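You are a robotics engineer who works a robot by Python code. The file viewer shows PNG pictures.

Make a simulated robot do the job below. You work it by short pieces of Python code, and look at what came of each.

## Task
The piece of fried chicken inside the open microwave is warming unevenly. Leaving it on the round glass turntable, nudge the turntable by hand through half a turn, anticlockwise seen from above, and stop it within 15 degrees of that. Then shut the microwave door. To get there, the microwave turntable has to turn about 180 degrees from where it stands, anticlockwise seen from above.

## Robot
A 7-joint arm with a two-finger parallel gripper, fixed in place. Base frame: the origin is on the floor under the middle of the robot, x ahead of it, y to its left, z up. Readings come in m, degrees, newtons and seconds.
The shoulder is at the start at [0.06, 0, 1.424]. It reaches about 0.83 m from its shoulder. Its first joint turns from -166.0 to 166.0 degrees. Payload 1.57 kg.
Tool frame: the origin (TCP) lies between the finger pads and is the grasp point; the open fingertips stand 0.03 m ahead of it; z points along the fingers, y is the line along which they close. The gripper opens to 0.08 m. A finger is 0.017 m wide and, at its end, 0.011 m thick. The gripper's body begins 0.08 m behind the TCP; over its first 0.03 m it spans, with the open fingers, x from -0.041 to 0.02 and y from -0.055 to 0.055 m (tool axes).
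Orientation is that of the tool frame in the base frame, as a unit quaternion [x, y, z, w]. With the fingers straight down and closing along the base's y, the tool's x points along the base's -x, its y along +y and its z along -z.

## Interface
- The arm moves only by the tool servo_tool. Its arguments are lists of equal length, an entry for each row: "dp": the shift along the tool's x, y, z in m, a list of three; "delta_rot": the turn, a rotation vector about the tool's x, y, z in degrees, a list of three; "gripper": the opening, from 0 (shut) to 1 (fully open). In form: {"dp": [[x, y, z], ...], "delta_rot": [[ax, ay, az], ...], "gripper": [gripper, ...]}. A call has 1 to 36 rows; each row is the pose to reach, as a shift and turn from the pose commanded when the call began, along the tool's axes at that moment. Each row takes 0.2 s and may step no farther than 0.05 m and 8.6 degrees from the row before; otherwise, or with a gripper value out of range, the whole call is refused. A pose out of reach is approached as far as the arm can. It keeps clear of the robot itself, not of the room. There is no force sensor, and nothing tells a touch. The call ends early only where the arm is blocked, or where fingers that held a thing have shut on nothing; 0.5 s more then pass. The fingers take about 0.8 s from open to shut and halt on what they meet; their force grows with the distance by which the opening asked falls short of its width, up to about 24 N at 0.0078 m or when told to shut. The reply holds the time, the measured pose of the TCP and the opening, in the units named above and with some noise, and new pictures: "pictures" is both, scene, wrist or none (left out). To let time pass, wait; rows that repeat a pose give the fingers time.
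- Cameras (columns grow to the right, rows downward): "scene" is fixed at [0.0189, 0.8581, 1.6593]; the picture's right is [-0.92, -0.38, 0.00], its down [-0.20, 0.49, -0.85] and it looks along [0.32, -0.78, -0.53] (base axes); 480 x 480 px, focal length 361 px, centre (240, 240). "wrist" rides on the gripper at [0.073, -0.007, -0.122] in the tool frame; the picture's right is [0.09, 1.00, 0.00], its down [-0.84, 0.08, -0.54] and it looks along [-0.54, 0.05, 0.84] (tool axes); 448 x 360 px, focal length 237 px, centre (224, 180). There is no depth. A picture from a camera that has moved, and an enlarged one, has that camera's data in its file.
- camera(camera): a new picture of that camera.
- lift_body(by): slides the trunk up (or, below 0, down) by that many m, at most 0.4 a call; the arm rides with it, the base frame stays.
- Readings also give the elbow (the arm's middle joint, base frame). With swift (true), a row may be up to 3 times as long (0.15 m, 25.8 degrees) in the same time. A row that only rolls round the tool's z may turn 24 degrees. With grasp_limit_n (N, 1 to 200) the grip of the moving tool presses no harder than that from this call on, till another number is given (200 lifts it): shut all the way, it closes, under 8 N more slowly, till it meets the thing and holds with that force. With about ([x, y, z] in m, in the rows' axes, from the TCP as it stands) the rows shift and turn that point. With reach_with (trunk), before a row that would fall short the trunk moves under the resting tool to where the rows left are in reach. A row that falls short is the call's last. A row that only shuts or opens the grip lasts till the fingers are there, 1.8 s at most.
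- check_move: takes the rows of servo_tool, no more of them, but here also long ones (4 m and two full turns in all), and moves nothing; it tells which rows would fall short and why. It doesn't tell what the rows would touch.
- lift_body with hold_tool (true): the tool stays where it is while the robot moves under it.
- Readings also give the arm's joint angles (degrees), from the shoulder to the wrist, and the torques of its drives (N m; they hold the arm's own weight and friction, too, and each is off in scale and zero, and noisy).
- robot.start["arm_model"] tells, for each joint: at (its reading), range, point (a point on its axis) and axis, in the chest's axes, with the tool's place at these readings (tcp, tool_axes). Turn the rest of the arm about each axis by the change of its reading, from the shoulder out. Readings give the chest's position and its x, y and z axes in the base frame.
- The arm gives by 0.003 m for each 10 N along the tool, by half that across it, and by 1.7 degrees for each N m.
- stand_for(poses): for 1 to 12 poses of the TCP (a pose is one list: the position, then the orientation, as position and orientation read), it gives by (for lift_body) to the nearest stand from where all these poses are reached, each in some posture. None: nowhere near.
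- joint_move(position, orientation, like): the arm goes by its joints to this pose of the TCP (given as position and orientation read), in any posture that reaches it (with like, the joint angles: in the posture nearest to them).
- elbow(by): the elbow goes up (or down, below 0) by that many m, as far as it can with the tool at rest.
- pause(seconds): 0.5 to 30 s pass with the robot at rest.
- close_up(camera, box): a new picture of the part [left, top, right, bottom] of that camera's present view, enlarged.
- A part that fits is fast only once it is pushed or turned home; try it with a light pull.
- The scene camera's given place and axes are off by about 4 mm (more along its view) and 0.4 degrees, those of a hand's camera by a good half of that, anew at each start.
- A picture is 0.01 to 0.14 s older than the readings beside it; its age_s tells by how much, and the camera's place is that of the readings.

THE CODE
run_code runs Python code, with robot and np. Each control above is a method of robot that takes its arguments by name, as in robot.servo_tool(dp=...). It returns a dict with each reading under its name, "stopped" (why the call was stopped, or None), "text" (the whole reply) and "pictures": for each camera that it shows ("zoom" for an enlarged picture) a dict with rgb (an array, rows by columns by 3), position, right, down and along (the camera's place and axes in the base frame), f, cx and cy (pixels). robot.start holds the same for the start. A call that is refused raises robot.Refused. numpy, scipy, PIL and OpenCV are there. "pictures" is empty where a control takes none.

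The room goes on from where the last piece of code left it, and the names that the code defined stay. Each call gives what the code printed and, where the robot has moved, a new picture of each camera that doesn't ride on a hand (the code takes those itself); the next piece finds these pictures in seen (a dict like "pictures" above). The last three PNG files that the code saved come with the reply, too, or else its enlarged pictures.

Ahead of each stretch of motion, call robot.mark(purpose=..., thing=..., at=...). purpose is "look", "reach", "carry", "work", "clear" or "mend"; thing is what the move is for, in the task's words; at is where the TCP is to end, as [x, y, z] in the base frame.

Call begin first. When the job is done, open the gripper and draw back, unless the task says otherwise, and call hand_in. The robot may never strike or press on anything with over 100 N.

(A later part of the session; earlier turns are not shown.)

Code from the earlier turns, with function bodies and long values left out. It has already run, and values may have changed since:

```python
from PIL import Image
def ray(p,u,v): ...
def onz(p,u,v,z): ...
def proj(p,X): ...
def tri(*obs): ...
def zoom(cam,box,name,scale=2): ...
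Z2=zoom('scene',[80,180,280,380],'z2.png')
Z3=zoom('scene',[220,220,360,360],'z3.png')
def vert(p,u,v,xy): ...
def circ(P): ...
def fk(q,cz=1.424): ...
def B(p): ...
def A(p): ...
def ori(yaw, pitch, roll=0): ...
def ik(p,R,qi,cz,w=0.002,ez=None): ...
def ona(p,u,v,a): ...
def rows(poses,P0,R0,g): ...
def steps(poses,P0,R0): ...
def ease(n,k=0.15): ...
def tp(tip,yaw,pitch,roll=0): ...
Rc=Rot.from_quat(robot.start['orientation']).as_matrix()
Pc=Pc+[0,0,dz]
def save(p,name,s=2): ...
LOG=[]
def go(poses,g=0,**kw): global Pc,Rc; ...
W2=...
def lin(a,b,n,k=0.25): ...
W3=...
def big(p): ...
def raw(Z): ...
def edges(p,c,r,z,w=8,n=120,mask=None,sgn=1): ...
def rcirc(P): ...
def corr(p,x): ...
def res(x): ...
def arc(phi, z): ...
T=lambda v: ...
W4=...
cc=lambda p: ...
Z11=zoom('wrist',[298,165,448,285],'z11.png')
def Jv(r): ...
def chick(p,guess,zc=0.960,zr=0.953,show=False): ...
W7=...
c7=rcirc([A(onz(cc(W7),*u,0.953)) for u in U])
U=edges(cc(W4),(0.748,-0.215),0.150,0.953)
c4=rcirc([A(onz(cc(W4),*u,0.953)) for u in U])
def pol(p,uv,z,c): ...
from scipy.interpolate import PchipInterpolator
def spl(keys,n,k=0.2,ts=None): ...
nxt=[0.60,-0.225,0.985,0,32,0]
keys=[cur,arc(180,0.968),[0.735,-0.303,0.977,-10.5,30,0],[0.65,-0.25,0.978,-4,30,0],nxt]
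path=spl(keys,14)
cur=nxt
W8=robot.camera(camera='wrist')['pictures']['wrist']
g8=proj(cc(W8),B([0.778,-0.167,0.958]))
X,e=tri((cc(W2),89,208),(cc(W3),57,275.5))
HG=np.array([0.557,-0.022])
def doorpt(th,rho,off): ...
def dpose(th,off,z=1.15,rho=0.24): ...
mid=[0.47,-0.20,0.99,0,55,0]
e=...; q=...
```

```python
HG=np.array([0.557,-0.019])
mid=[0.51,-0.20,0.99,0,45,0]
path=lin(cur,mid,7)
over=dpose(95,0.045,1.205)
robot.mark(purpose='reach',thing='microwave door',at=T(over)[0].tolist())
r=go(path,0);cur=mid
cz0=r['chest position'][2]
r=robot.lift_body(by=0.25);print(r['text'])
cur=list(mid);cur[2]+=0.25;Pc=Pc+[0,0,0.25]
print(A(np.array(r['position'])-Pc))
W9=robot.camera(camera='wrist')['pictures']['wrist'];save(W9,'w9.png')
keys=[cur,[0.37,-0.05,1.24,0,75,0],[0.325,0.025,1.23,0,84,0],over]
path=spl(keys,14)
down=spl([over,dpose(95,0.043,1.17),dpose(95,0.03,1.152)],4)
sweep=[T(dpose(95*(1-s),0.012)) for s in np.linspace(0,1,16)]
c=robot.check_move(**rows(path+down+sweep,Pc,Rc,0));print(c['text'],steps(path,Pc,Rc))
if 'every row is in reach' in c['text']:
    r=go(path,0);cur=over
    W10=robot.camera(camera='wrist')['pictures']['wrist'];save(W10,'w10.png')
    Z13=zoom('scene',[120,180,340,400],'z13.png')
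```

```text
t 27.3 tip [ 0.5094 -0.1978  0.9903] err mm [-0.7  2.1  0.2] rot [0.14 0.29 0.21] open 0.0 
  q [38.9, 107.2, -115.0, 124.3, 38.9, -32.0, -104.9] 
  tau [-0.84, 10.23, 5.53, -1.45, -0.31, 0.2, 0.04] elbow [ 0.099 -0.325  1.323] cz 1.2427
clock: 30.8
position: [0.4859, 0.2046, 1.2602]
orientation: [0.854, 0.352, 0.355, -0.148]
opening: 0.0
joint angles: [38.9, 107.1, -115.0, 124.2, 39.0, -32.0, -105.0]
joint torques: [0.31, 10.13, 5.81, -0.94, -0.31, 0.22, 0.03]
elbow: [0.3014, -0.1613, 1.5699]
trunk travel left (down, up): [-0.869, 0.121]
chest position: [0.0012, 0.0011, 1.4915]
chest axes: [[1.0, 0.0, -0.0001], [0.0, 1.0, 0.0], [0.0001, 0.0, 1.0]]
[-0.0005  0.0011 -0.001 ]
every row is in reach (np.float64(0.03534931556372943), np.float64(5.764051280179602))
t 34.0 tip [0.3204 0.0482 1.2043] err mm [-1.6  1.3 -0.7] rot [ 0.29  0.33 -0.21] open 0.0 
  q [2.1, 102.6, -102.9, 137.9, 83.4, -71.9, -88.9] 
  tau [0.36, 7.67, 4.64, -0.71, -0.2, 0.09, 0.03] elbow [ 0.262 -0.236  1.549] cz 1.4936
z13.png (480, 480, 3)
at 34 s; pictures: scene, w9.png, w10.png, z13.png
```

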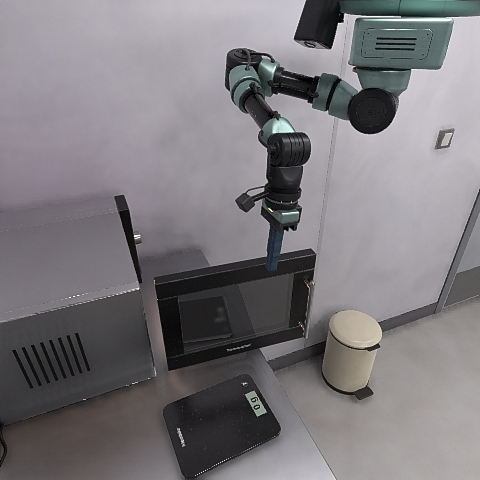

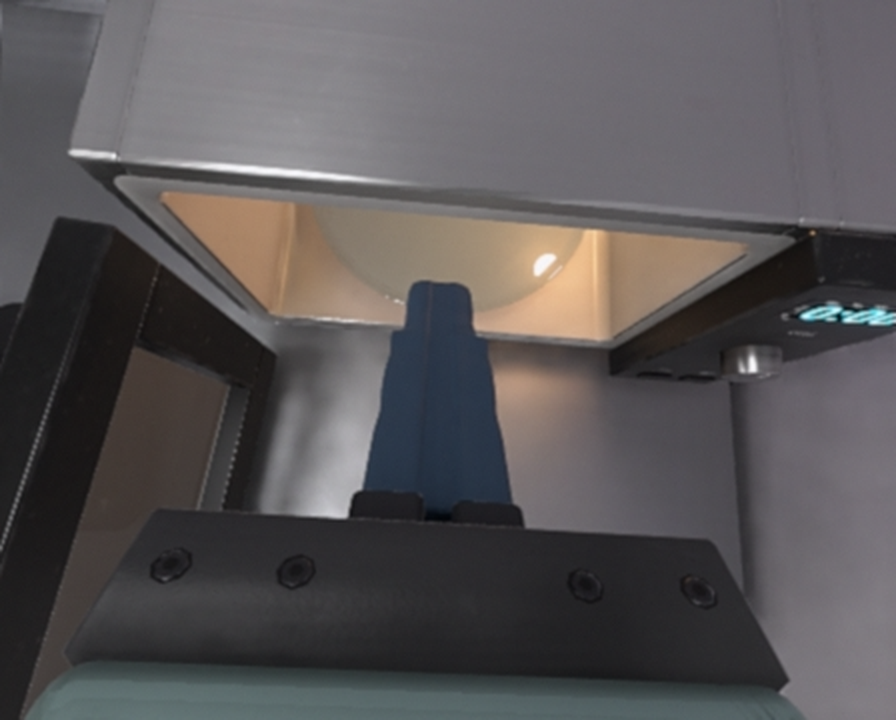

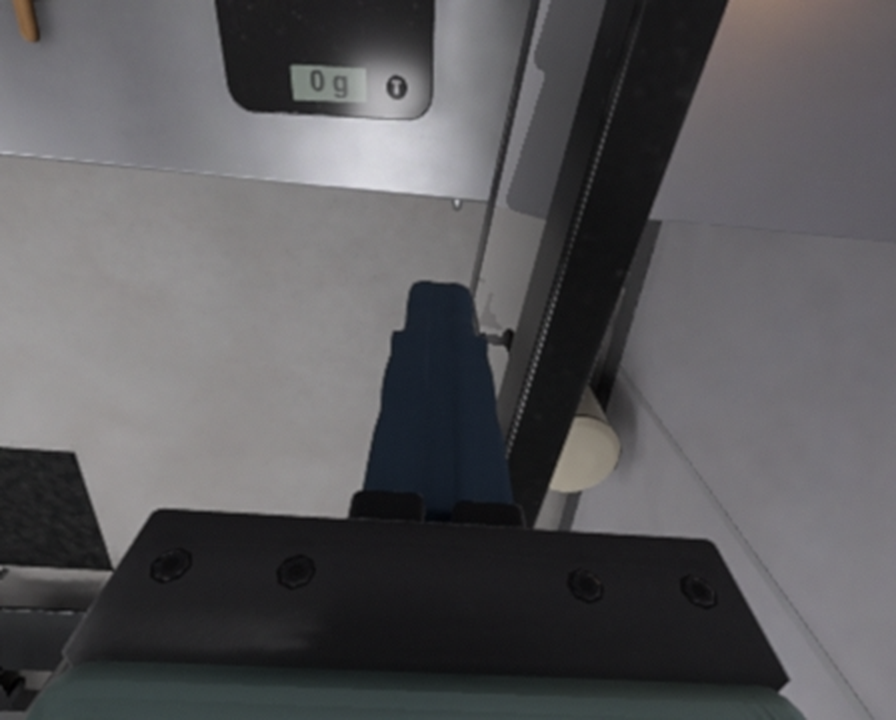

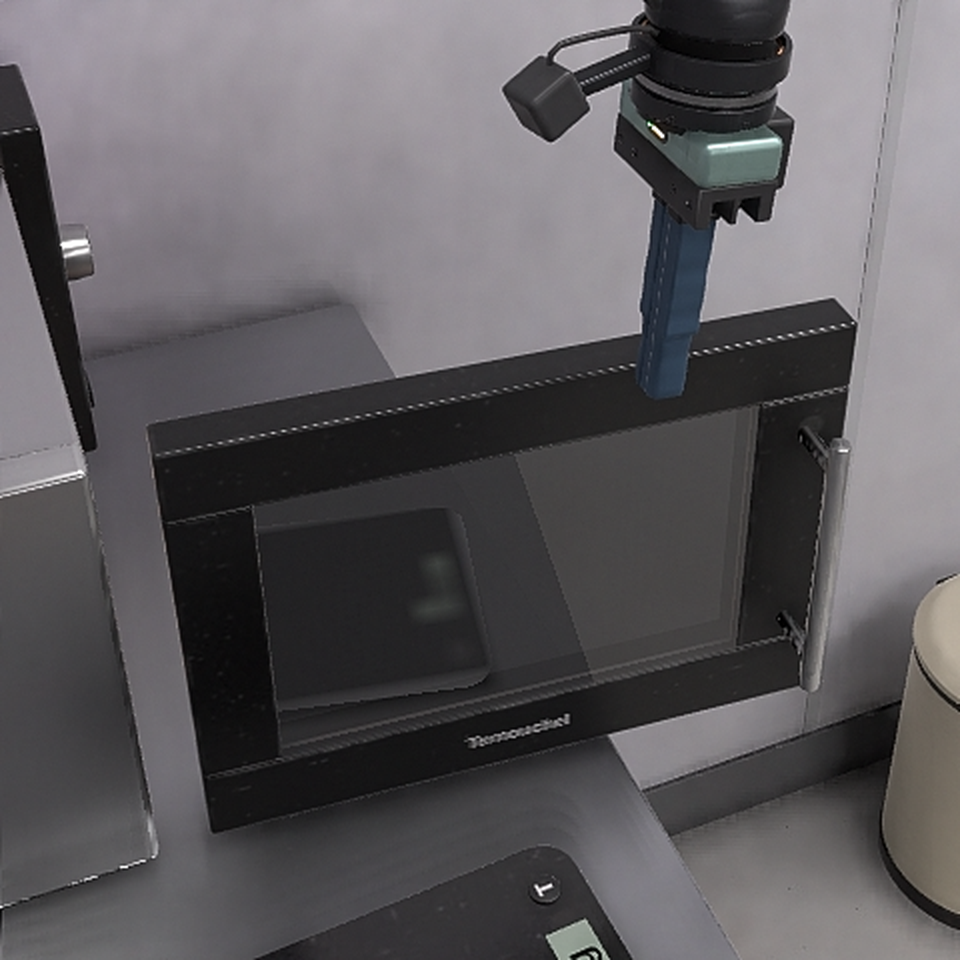

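```python
for uv in ((300,72),(256,222)):print(A(onz(cc(W10),*uv,1.181)))
for uv in ((35,77),(28.5,108.5),(57,113),(408,139),(405,114)):print(A(onz(cc(W9),*uv,1.181)))
pre=[dpose(95,0.045,1.196),dpose(95,0.043,1.178),dpose(95,0.038,1.162),dpose(95,0.030,1.154),dpose(95,0.021,1.153),dpose(95,0.013,1.153)]
n=30;t=(np.arange(n)+.5)/n;v=np.minimum(1,np.minimum(0.5+t/0.2,0.12+(1-t)/0.35));ss=np.cumsum(v)/v.sum()
sw=[dpose(95-93*s,0.013-0.005*s,1.153+0.005*s) for s in ss]
path=[T(x) for x in pre+sw];print(steps(path,Pc,Rc))
c=robot.check_move(**rows(path,Pc,Rc,0));print(c['text'])
if 'every row is in reach' in c['text']:
    robot.mark(purpose='work',thing='microwave door',at=T(dpose(0,0.005,1.158))[0].tolist())
    r=go(path,0);cur=sw[-1]
    W11=robot.camera(camera='wrist')['pictures']['wrist'];save(W11,'w11.png')
    Z14=zoom('scene',[70,170,210,310],'z14.png')
```

```text
[ 0.3752 -0.0059  1.181 ]
[0.2421 0.0047 1.181 ]
[ 0.5889 -0.0162  1.181 ]
[ 0.5552 -0.0178  1.181 ]
[ 0.5531 -0.0445  1.181 ]
[ 0.5579 -0.3954  1.181 ]
[ 0.5861 -0.3951  1.181 ]
(np.float64(0.01811077027627485), np.float64(1.1660084360979106))
every row is in reach
t 41.7 tip [ 0.5388 -0.2574  1.1593] err mm [-1.8  1.   1.3] rot [ 0.29 -0.01 -0.1 ] open 0.0 
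  q [30.5, 98.0, -119.6, 100.1, 68.7, -29.4, -140.2] 
  tau [-0.54, 11.73, 5.95, -1.37, -0.27, 0.31, 0.09] elbow [ 0.142 -0.326  1.519] cz 1.4932
z14.png (480, 480, 3)
at 42 s; pictures: scene, w11.png, z14.png
```

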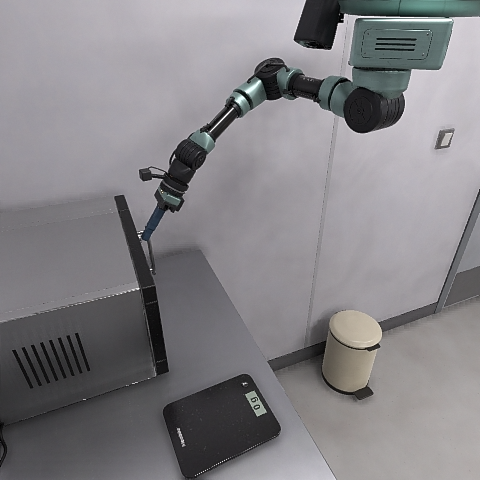

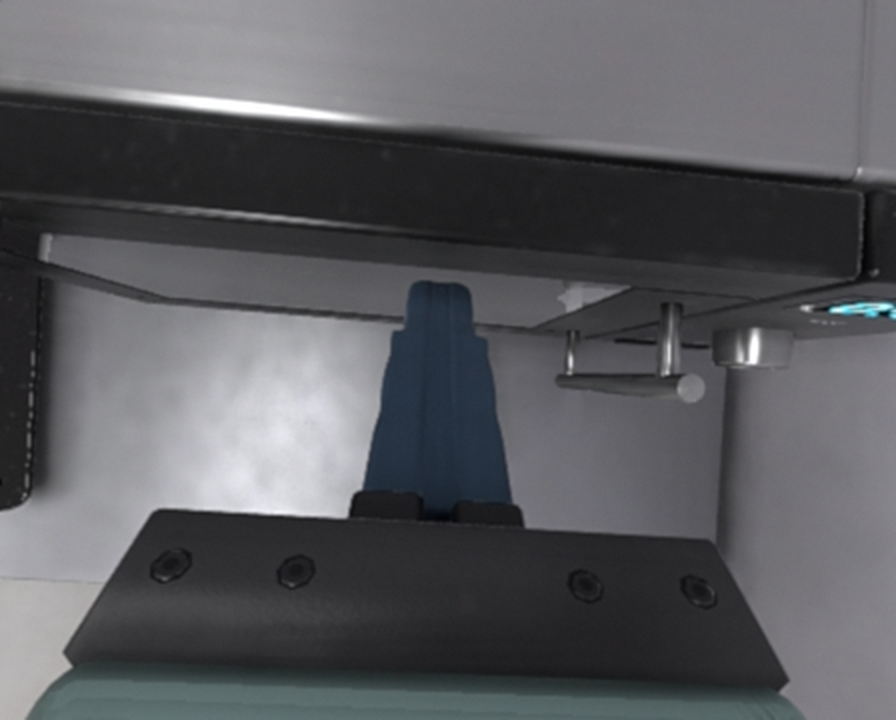

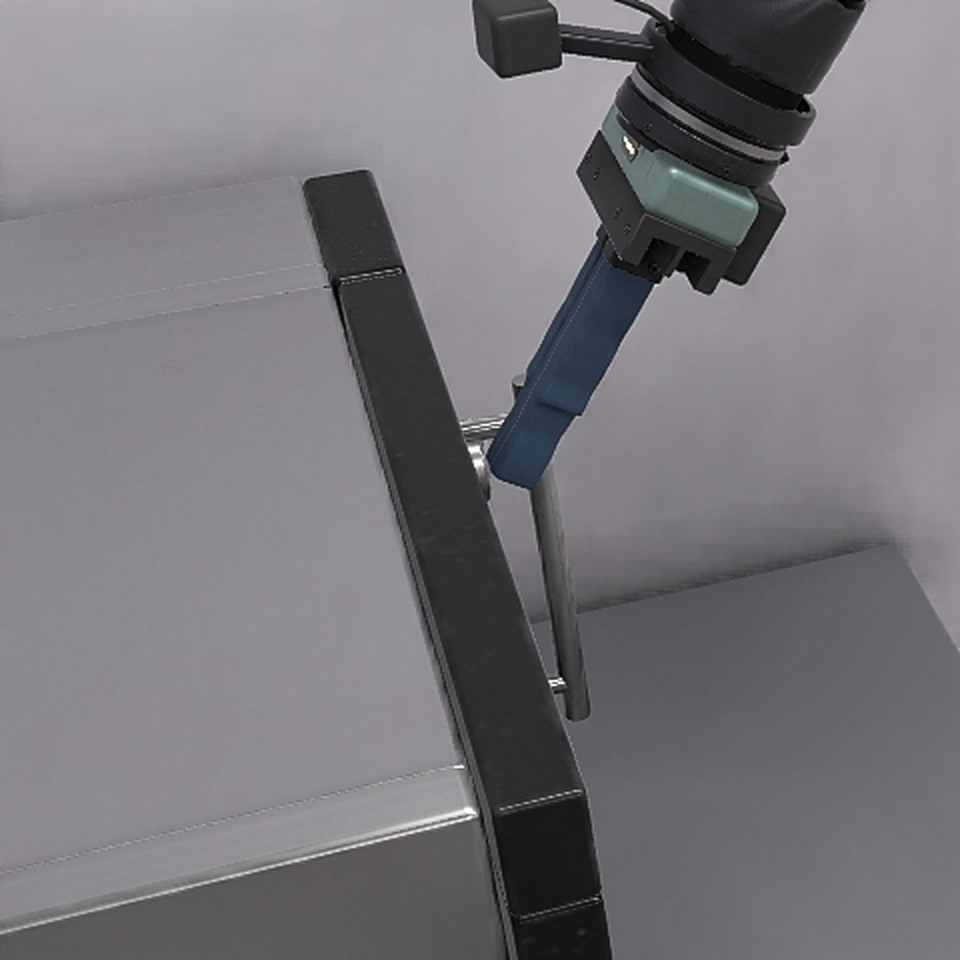

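```python
Z15=zoom('scene',[85,170,165,250],'z15.png')
Z16=zoom('wrist',[348,75,448,155],'z16.png')
for n in ('z15.png','z16.png'):
    im=np.array(Image.open(n))/255.;Image.fromarray((im**0.55*255).astype('uint8')).save(n)
```

```text
z15.png (480, 480, 3)
z16.png (360, 448, 3)
at 42 s; pictures: z15.png, z16.png
```

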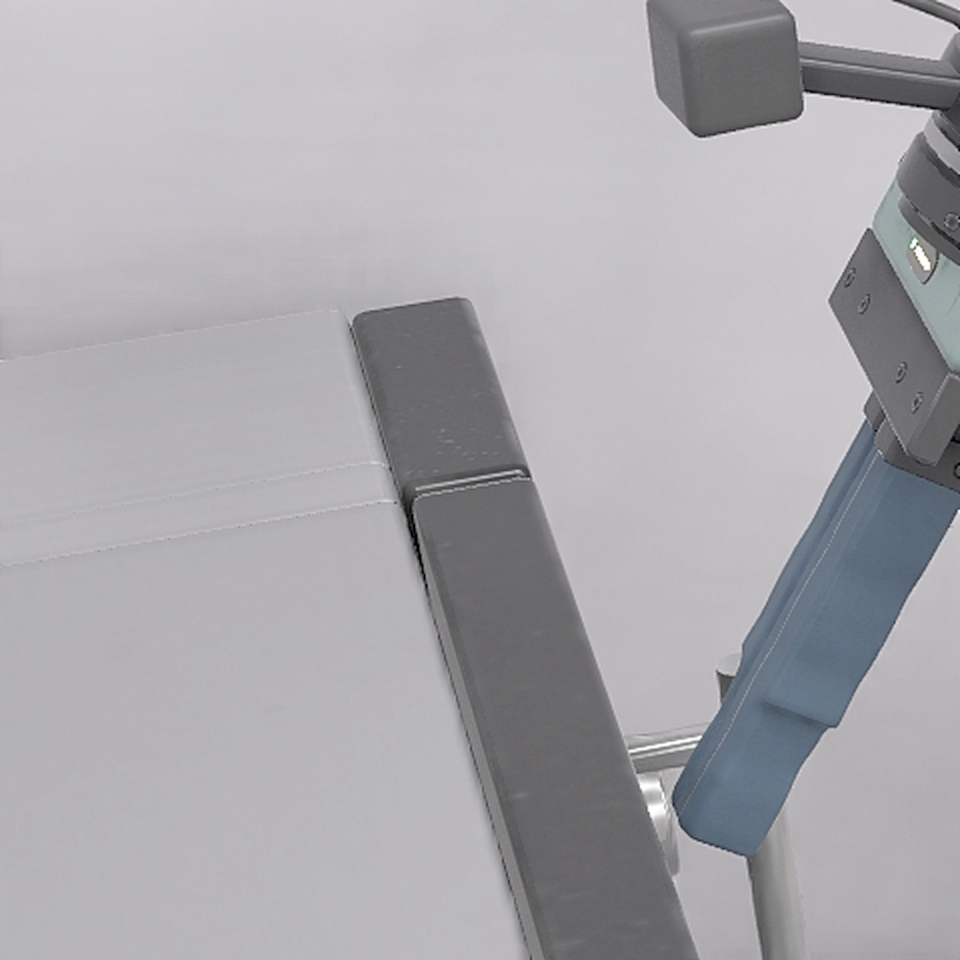

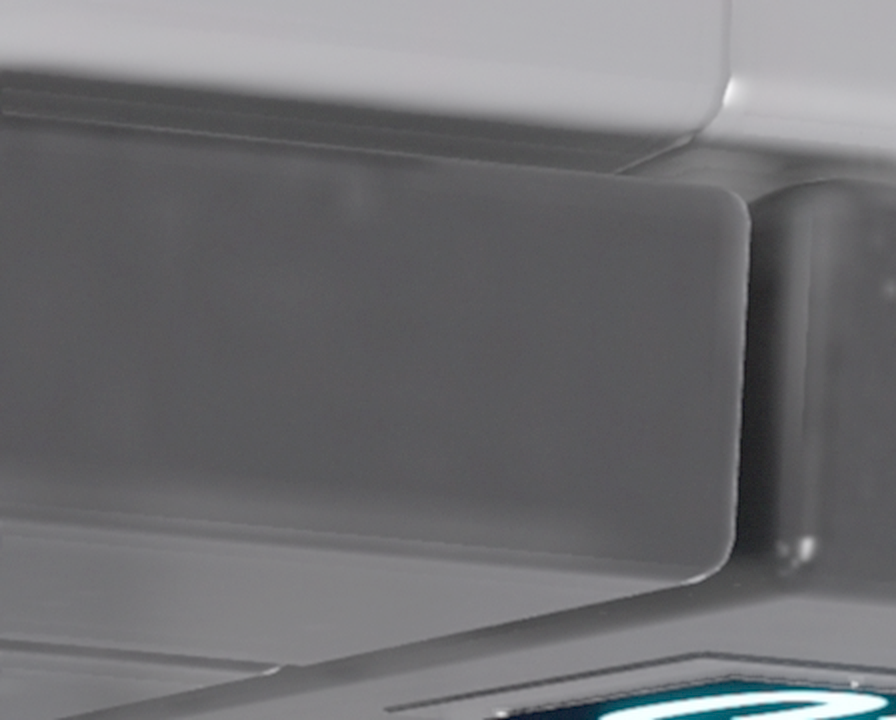

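```python
nxt=dpose(0,0.001,1.158)
robot.mark(purpose='work',thing='microwave door',at=T(nxt)[0].tolist())
r=go(lin(cur,nxt,4),0);cur=nxt
Z17=zoom('scene',[85,170,165,250],'z17.png')
im=np.array(Image.open('z17.png'))/255.;Image.fromarray((im**0.55*255).astype('uint8')).save('z17.png')
```

```text
t 42.8 tip [ 0.5467 -0.2569  1.1588] err mm [-9.  2.  1.] rot [ 0.11 -0.69  0.12] open 0.0 
  q [28.8, 97.4, -119.5, 97.7, 70.4, -29.4, -141.5] 
  tau [-3.99, 13.85, 9.73, -5.4, -1.61, 1.79, 0.03] elbow [ 0.153 -0.322  1.518] cz 1.4917
z17.png (480, 480, 3)
at 43 s; pictures: scene, z17.png
```

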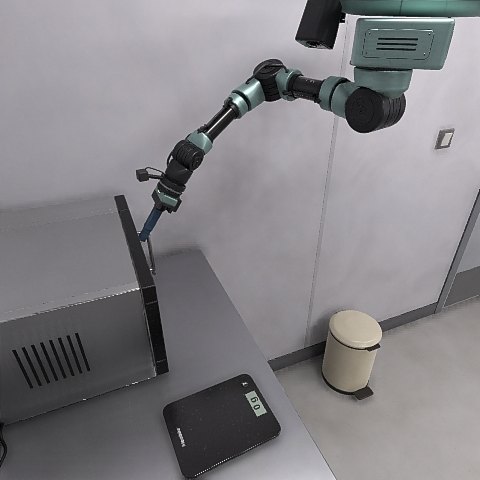

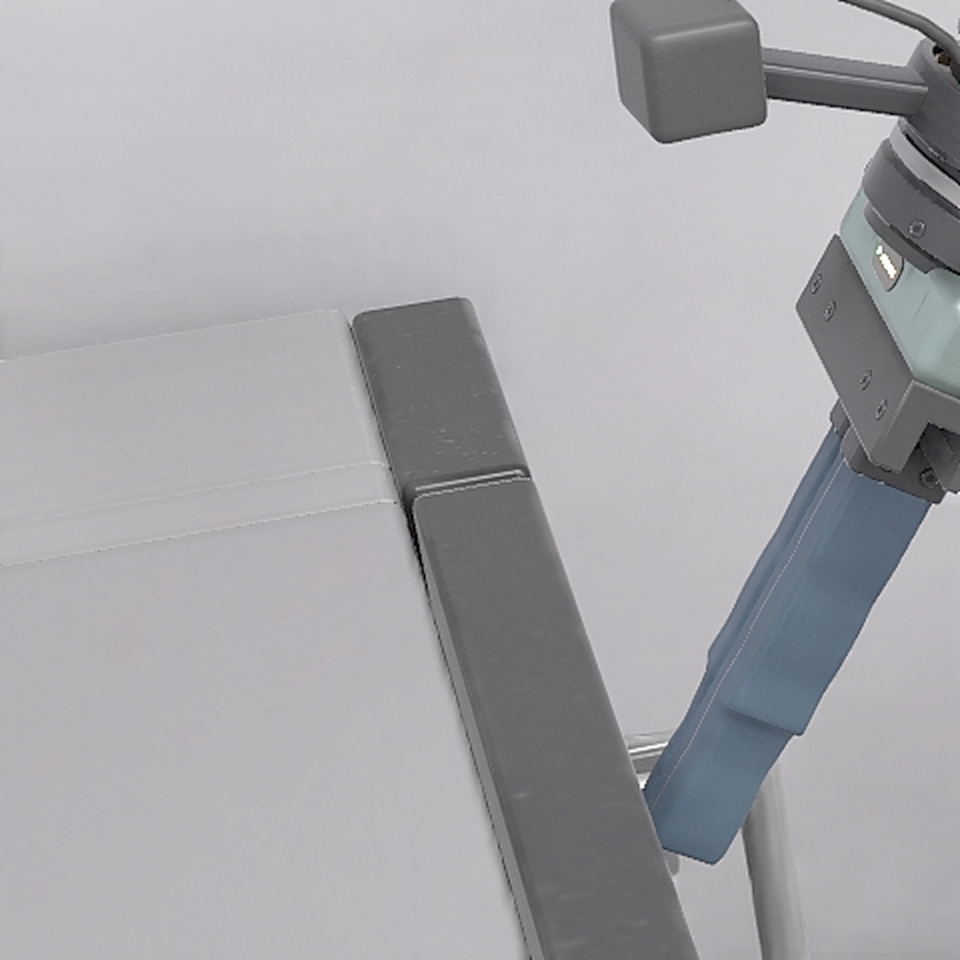

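```python
nxt=[0.41,-0.245,1.19,0,45,0]
path=lin(cur,nxt,10)
robot.mark(purpose='clear',thing='microwave door',at=path[-1][0].tolist())
r=go(path,np.clip(np.linspace(-0.4,1.3,10),0,1));cur=nxt
W12=robot.camera(camera='wrist')['pictures']['wrist'];save(W12,'w12.png')
Z18=zoom('scene',[85,170,165,250],'z18.png')
u=proj(cc(W12),B([0.776,-0.166,0.957]));print(u)
u=np.clip(u,[75,60],[373,300])
Z19=zoom('wrist',[int(u[0]-75),int(u[1]-60),int(u[0]+75),int(u[1]+60)],'z19.png')
```

```text
t 45.2 tip [ 0.4097 -0.2432  1.1908] err mm [-0.3  1.9  0.8] rot [-0.13  0.03  0.14] open 0.0796 
  q [63.9, 93.1, -118.2, 131.9, 35.3, -30.7, -127.6] 
  tau [0.2, 8.65, 5.08, 1.3, -0.34, 0.37, 0.01] elbow [-0.03  -0.337  1.495] cz 1.4937
z18.png (480, 480, 3)
[185.5462  10.6111]
z19.png (360, 448, 3)
at 45 s; pictures: scene, w12.png, z18.png, z19.png
```

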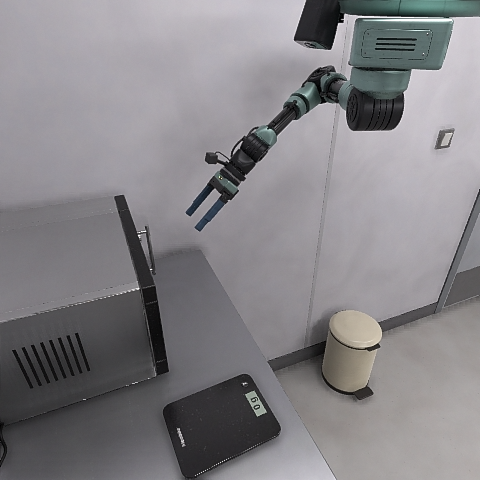

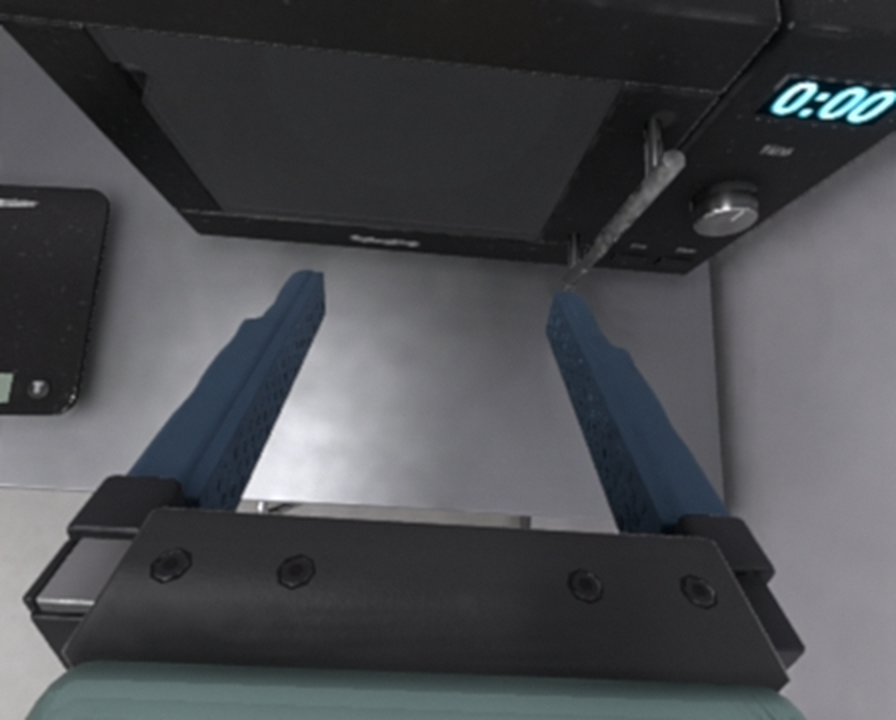

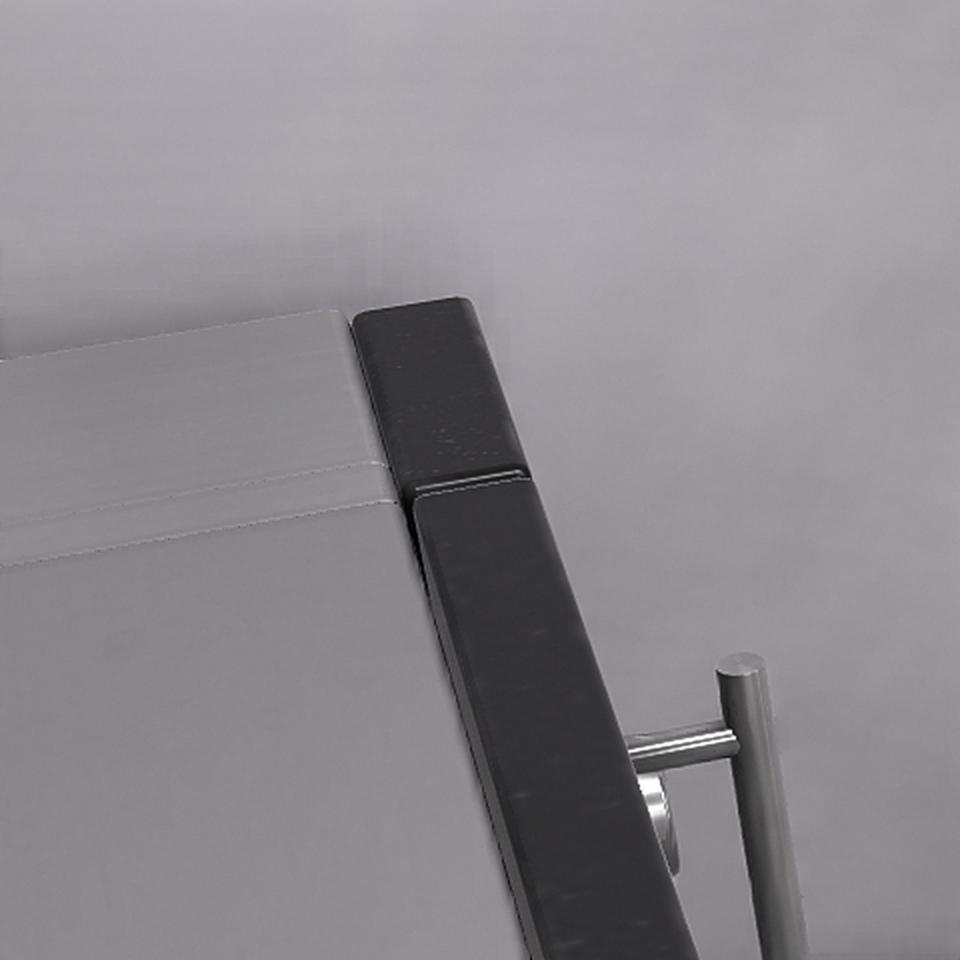

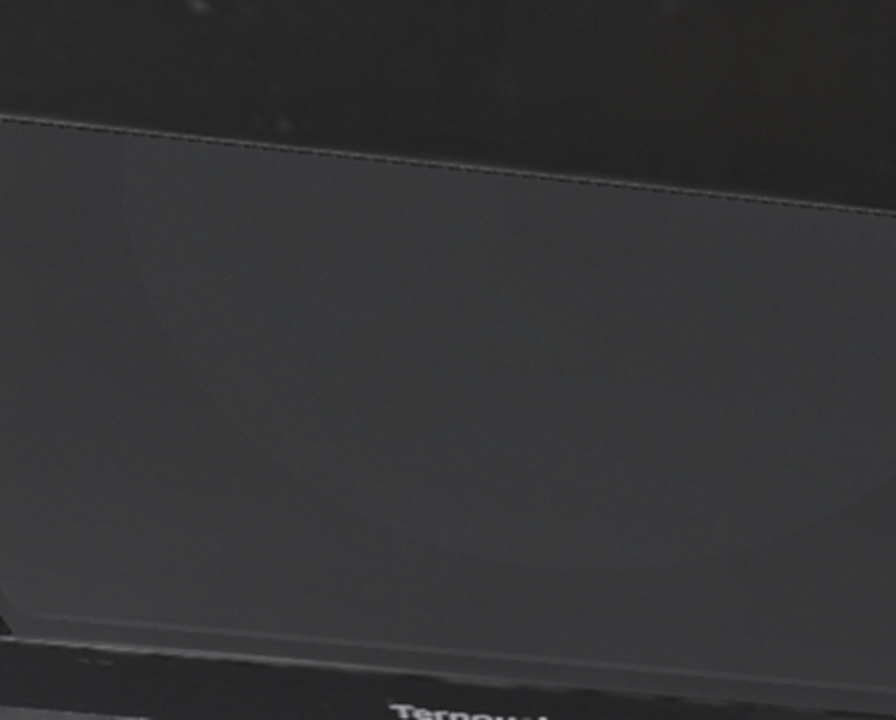

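Request:
hand_in()

```text
Handed in.
```

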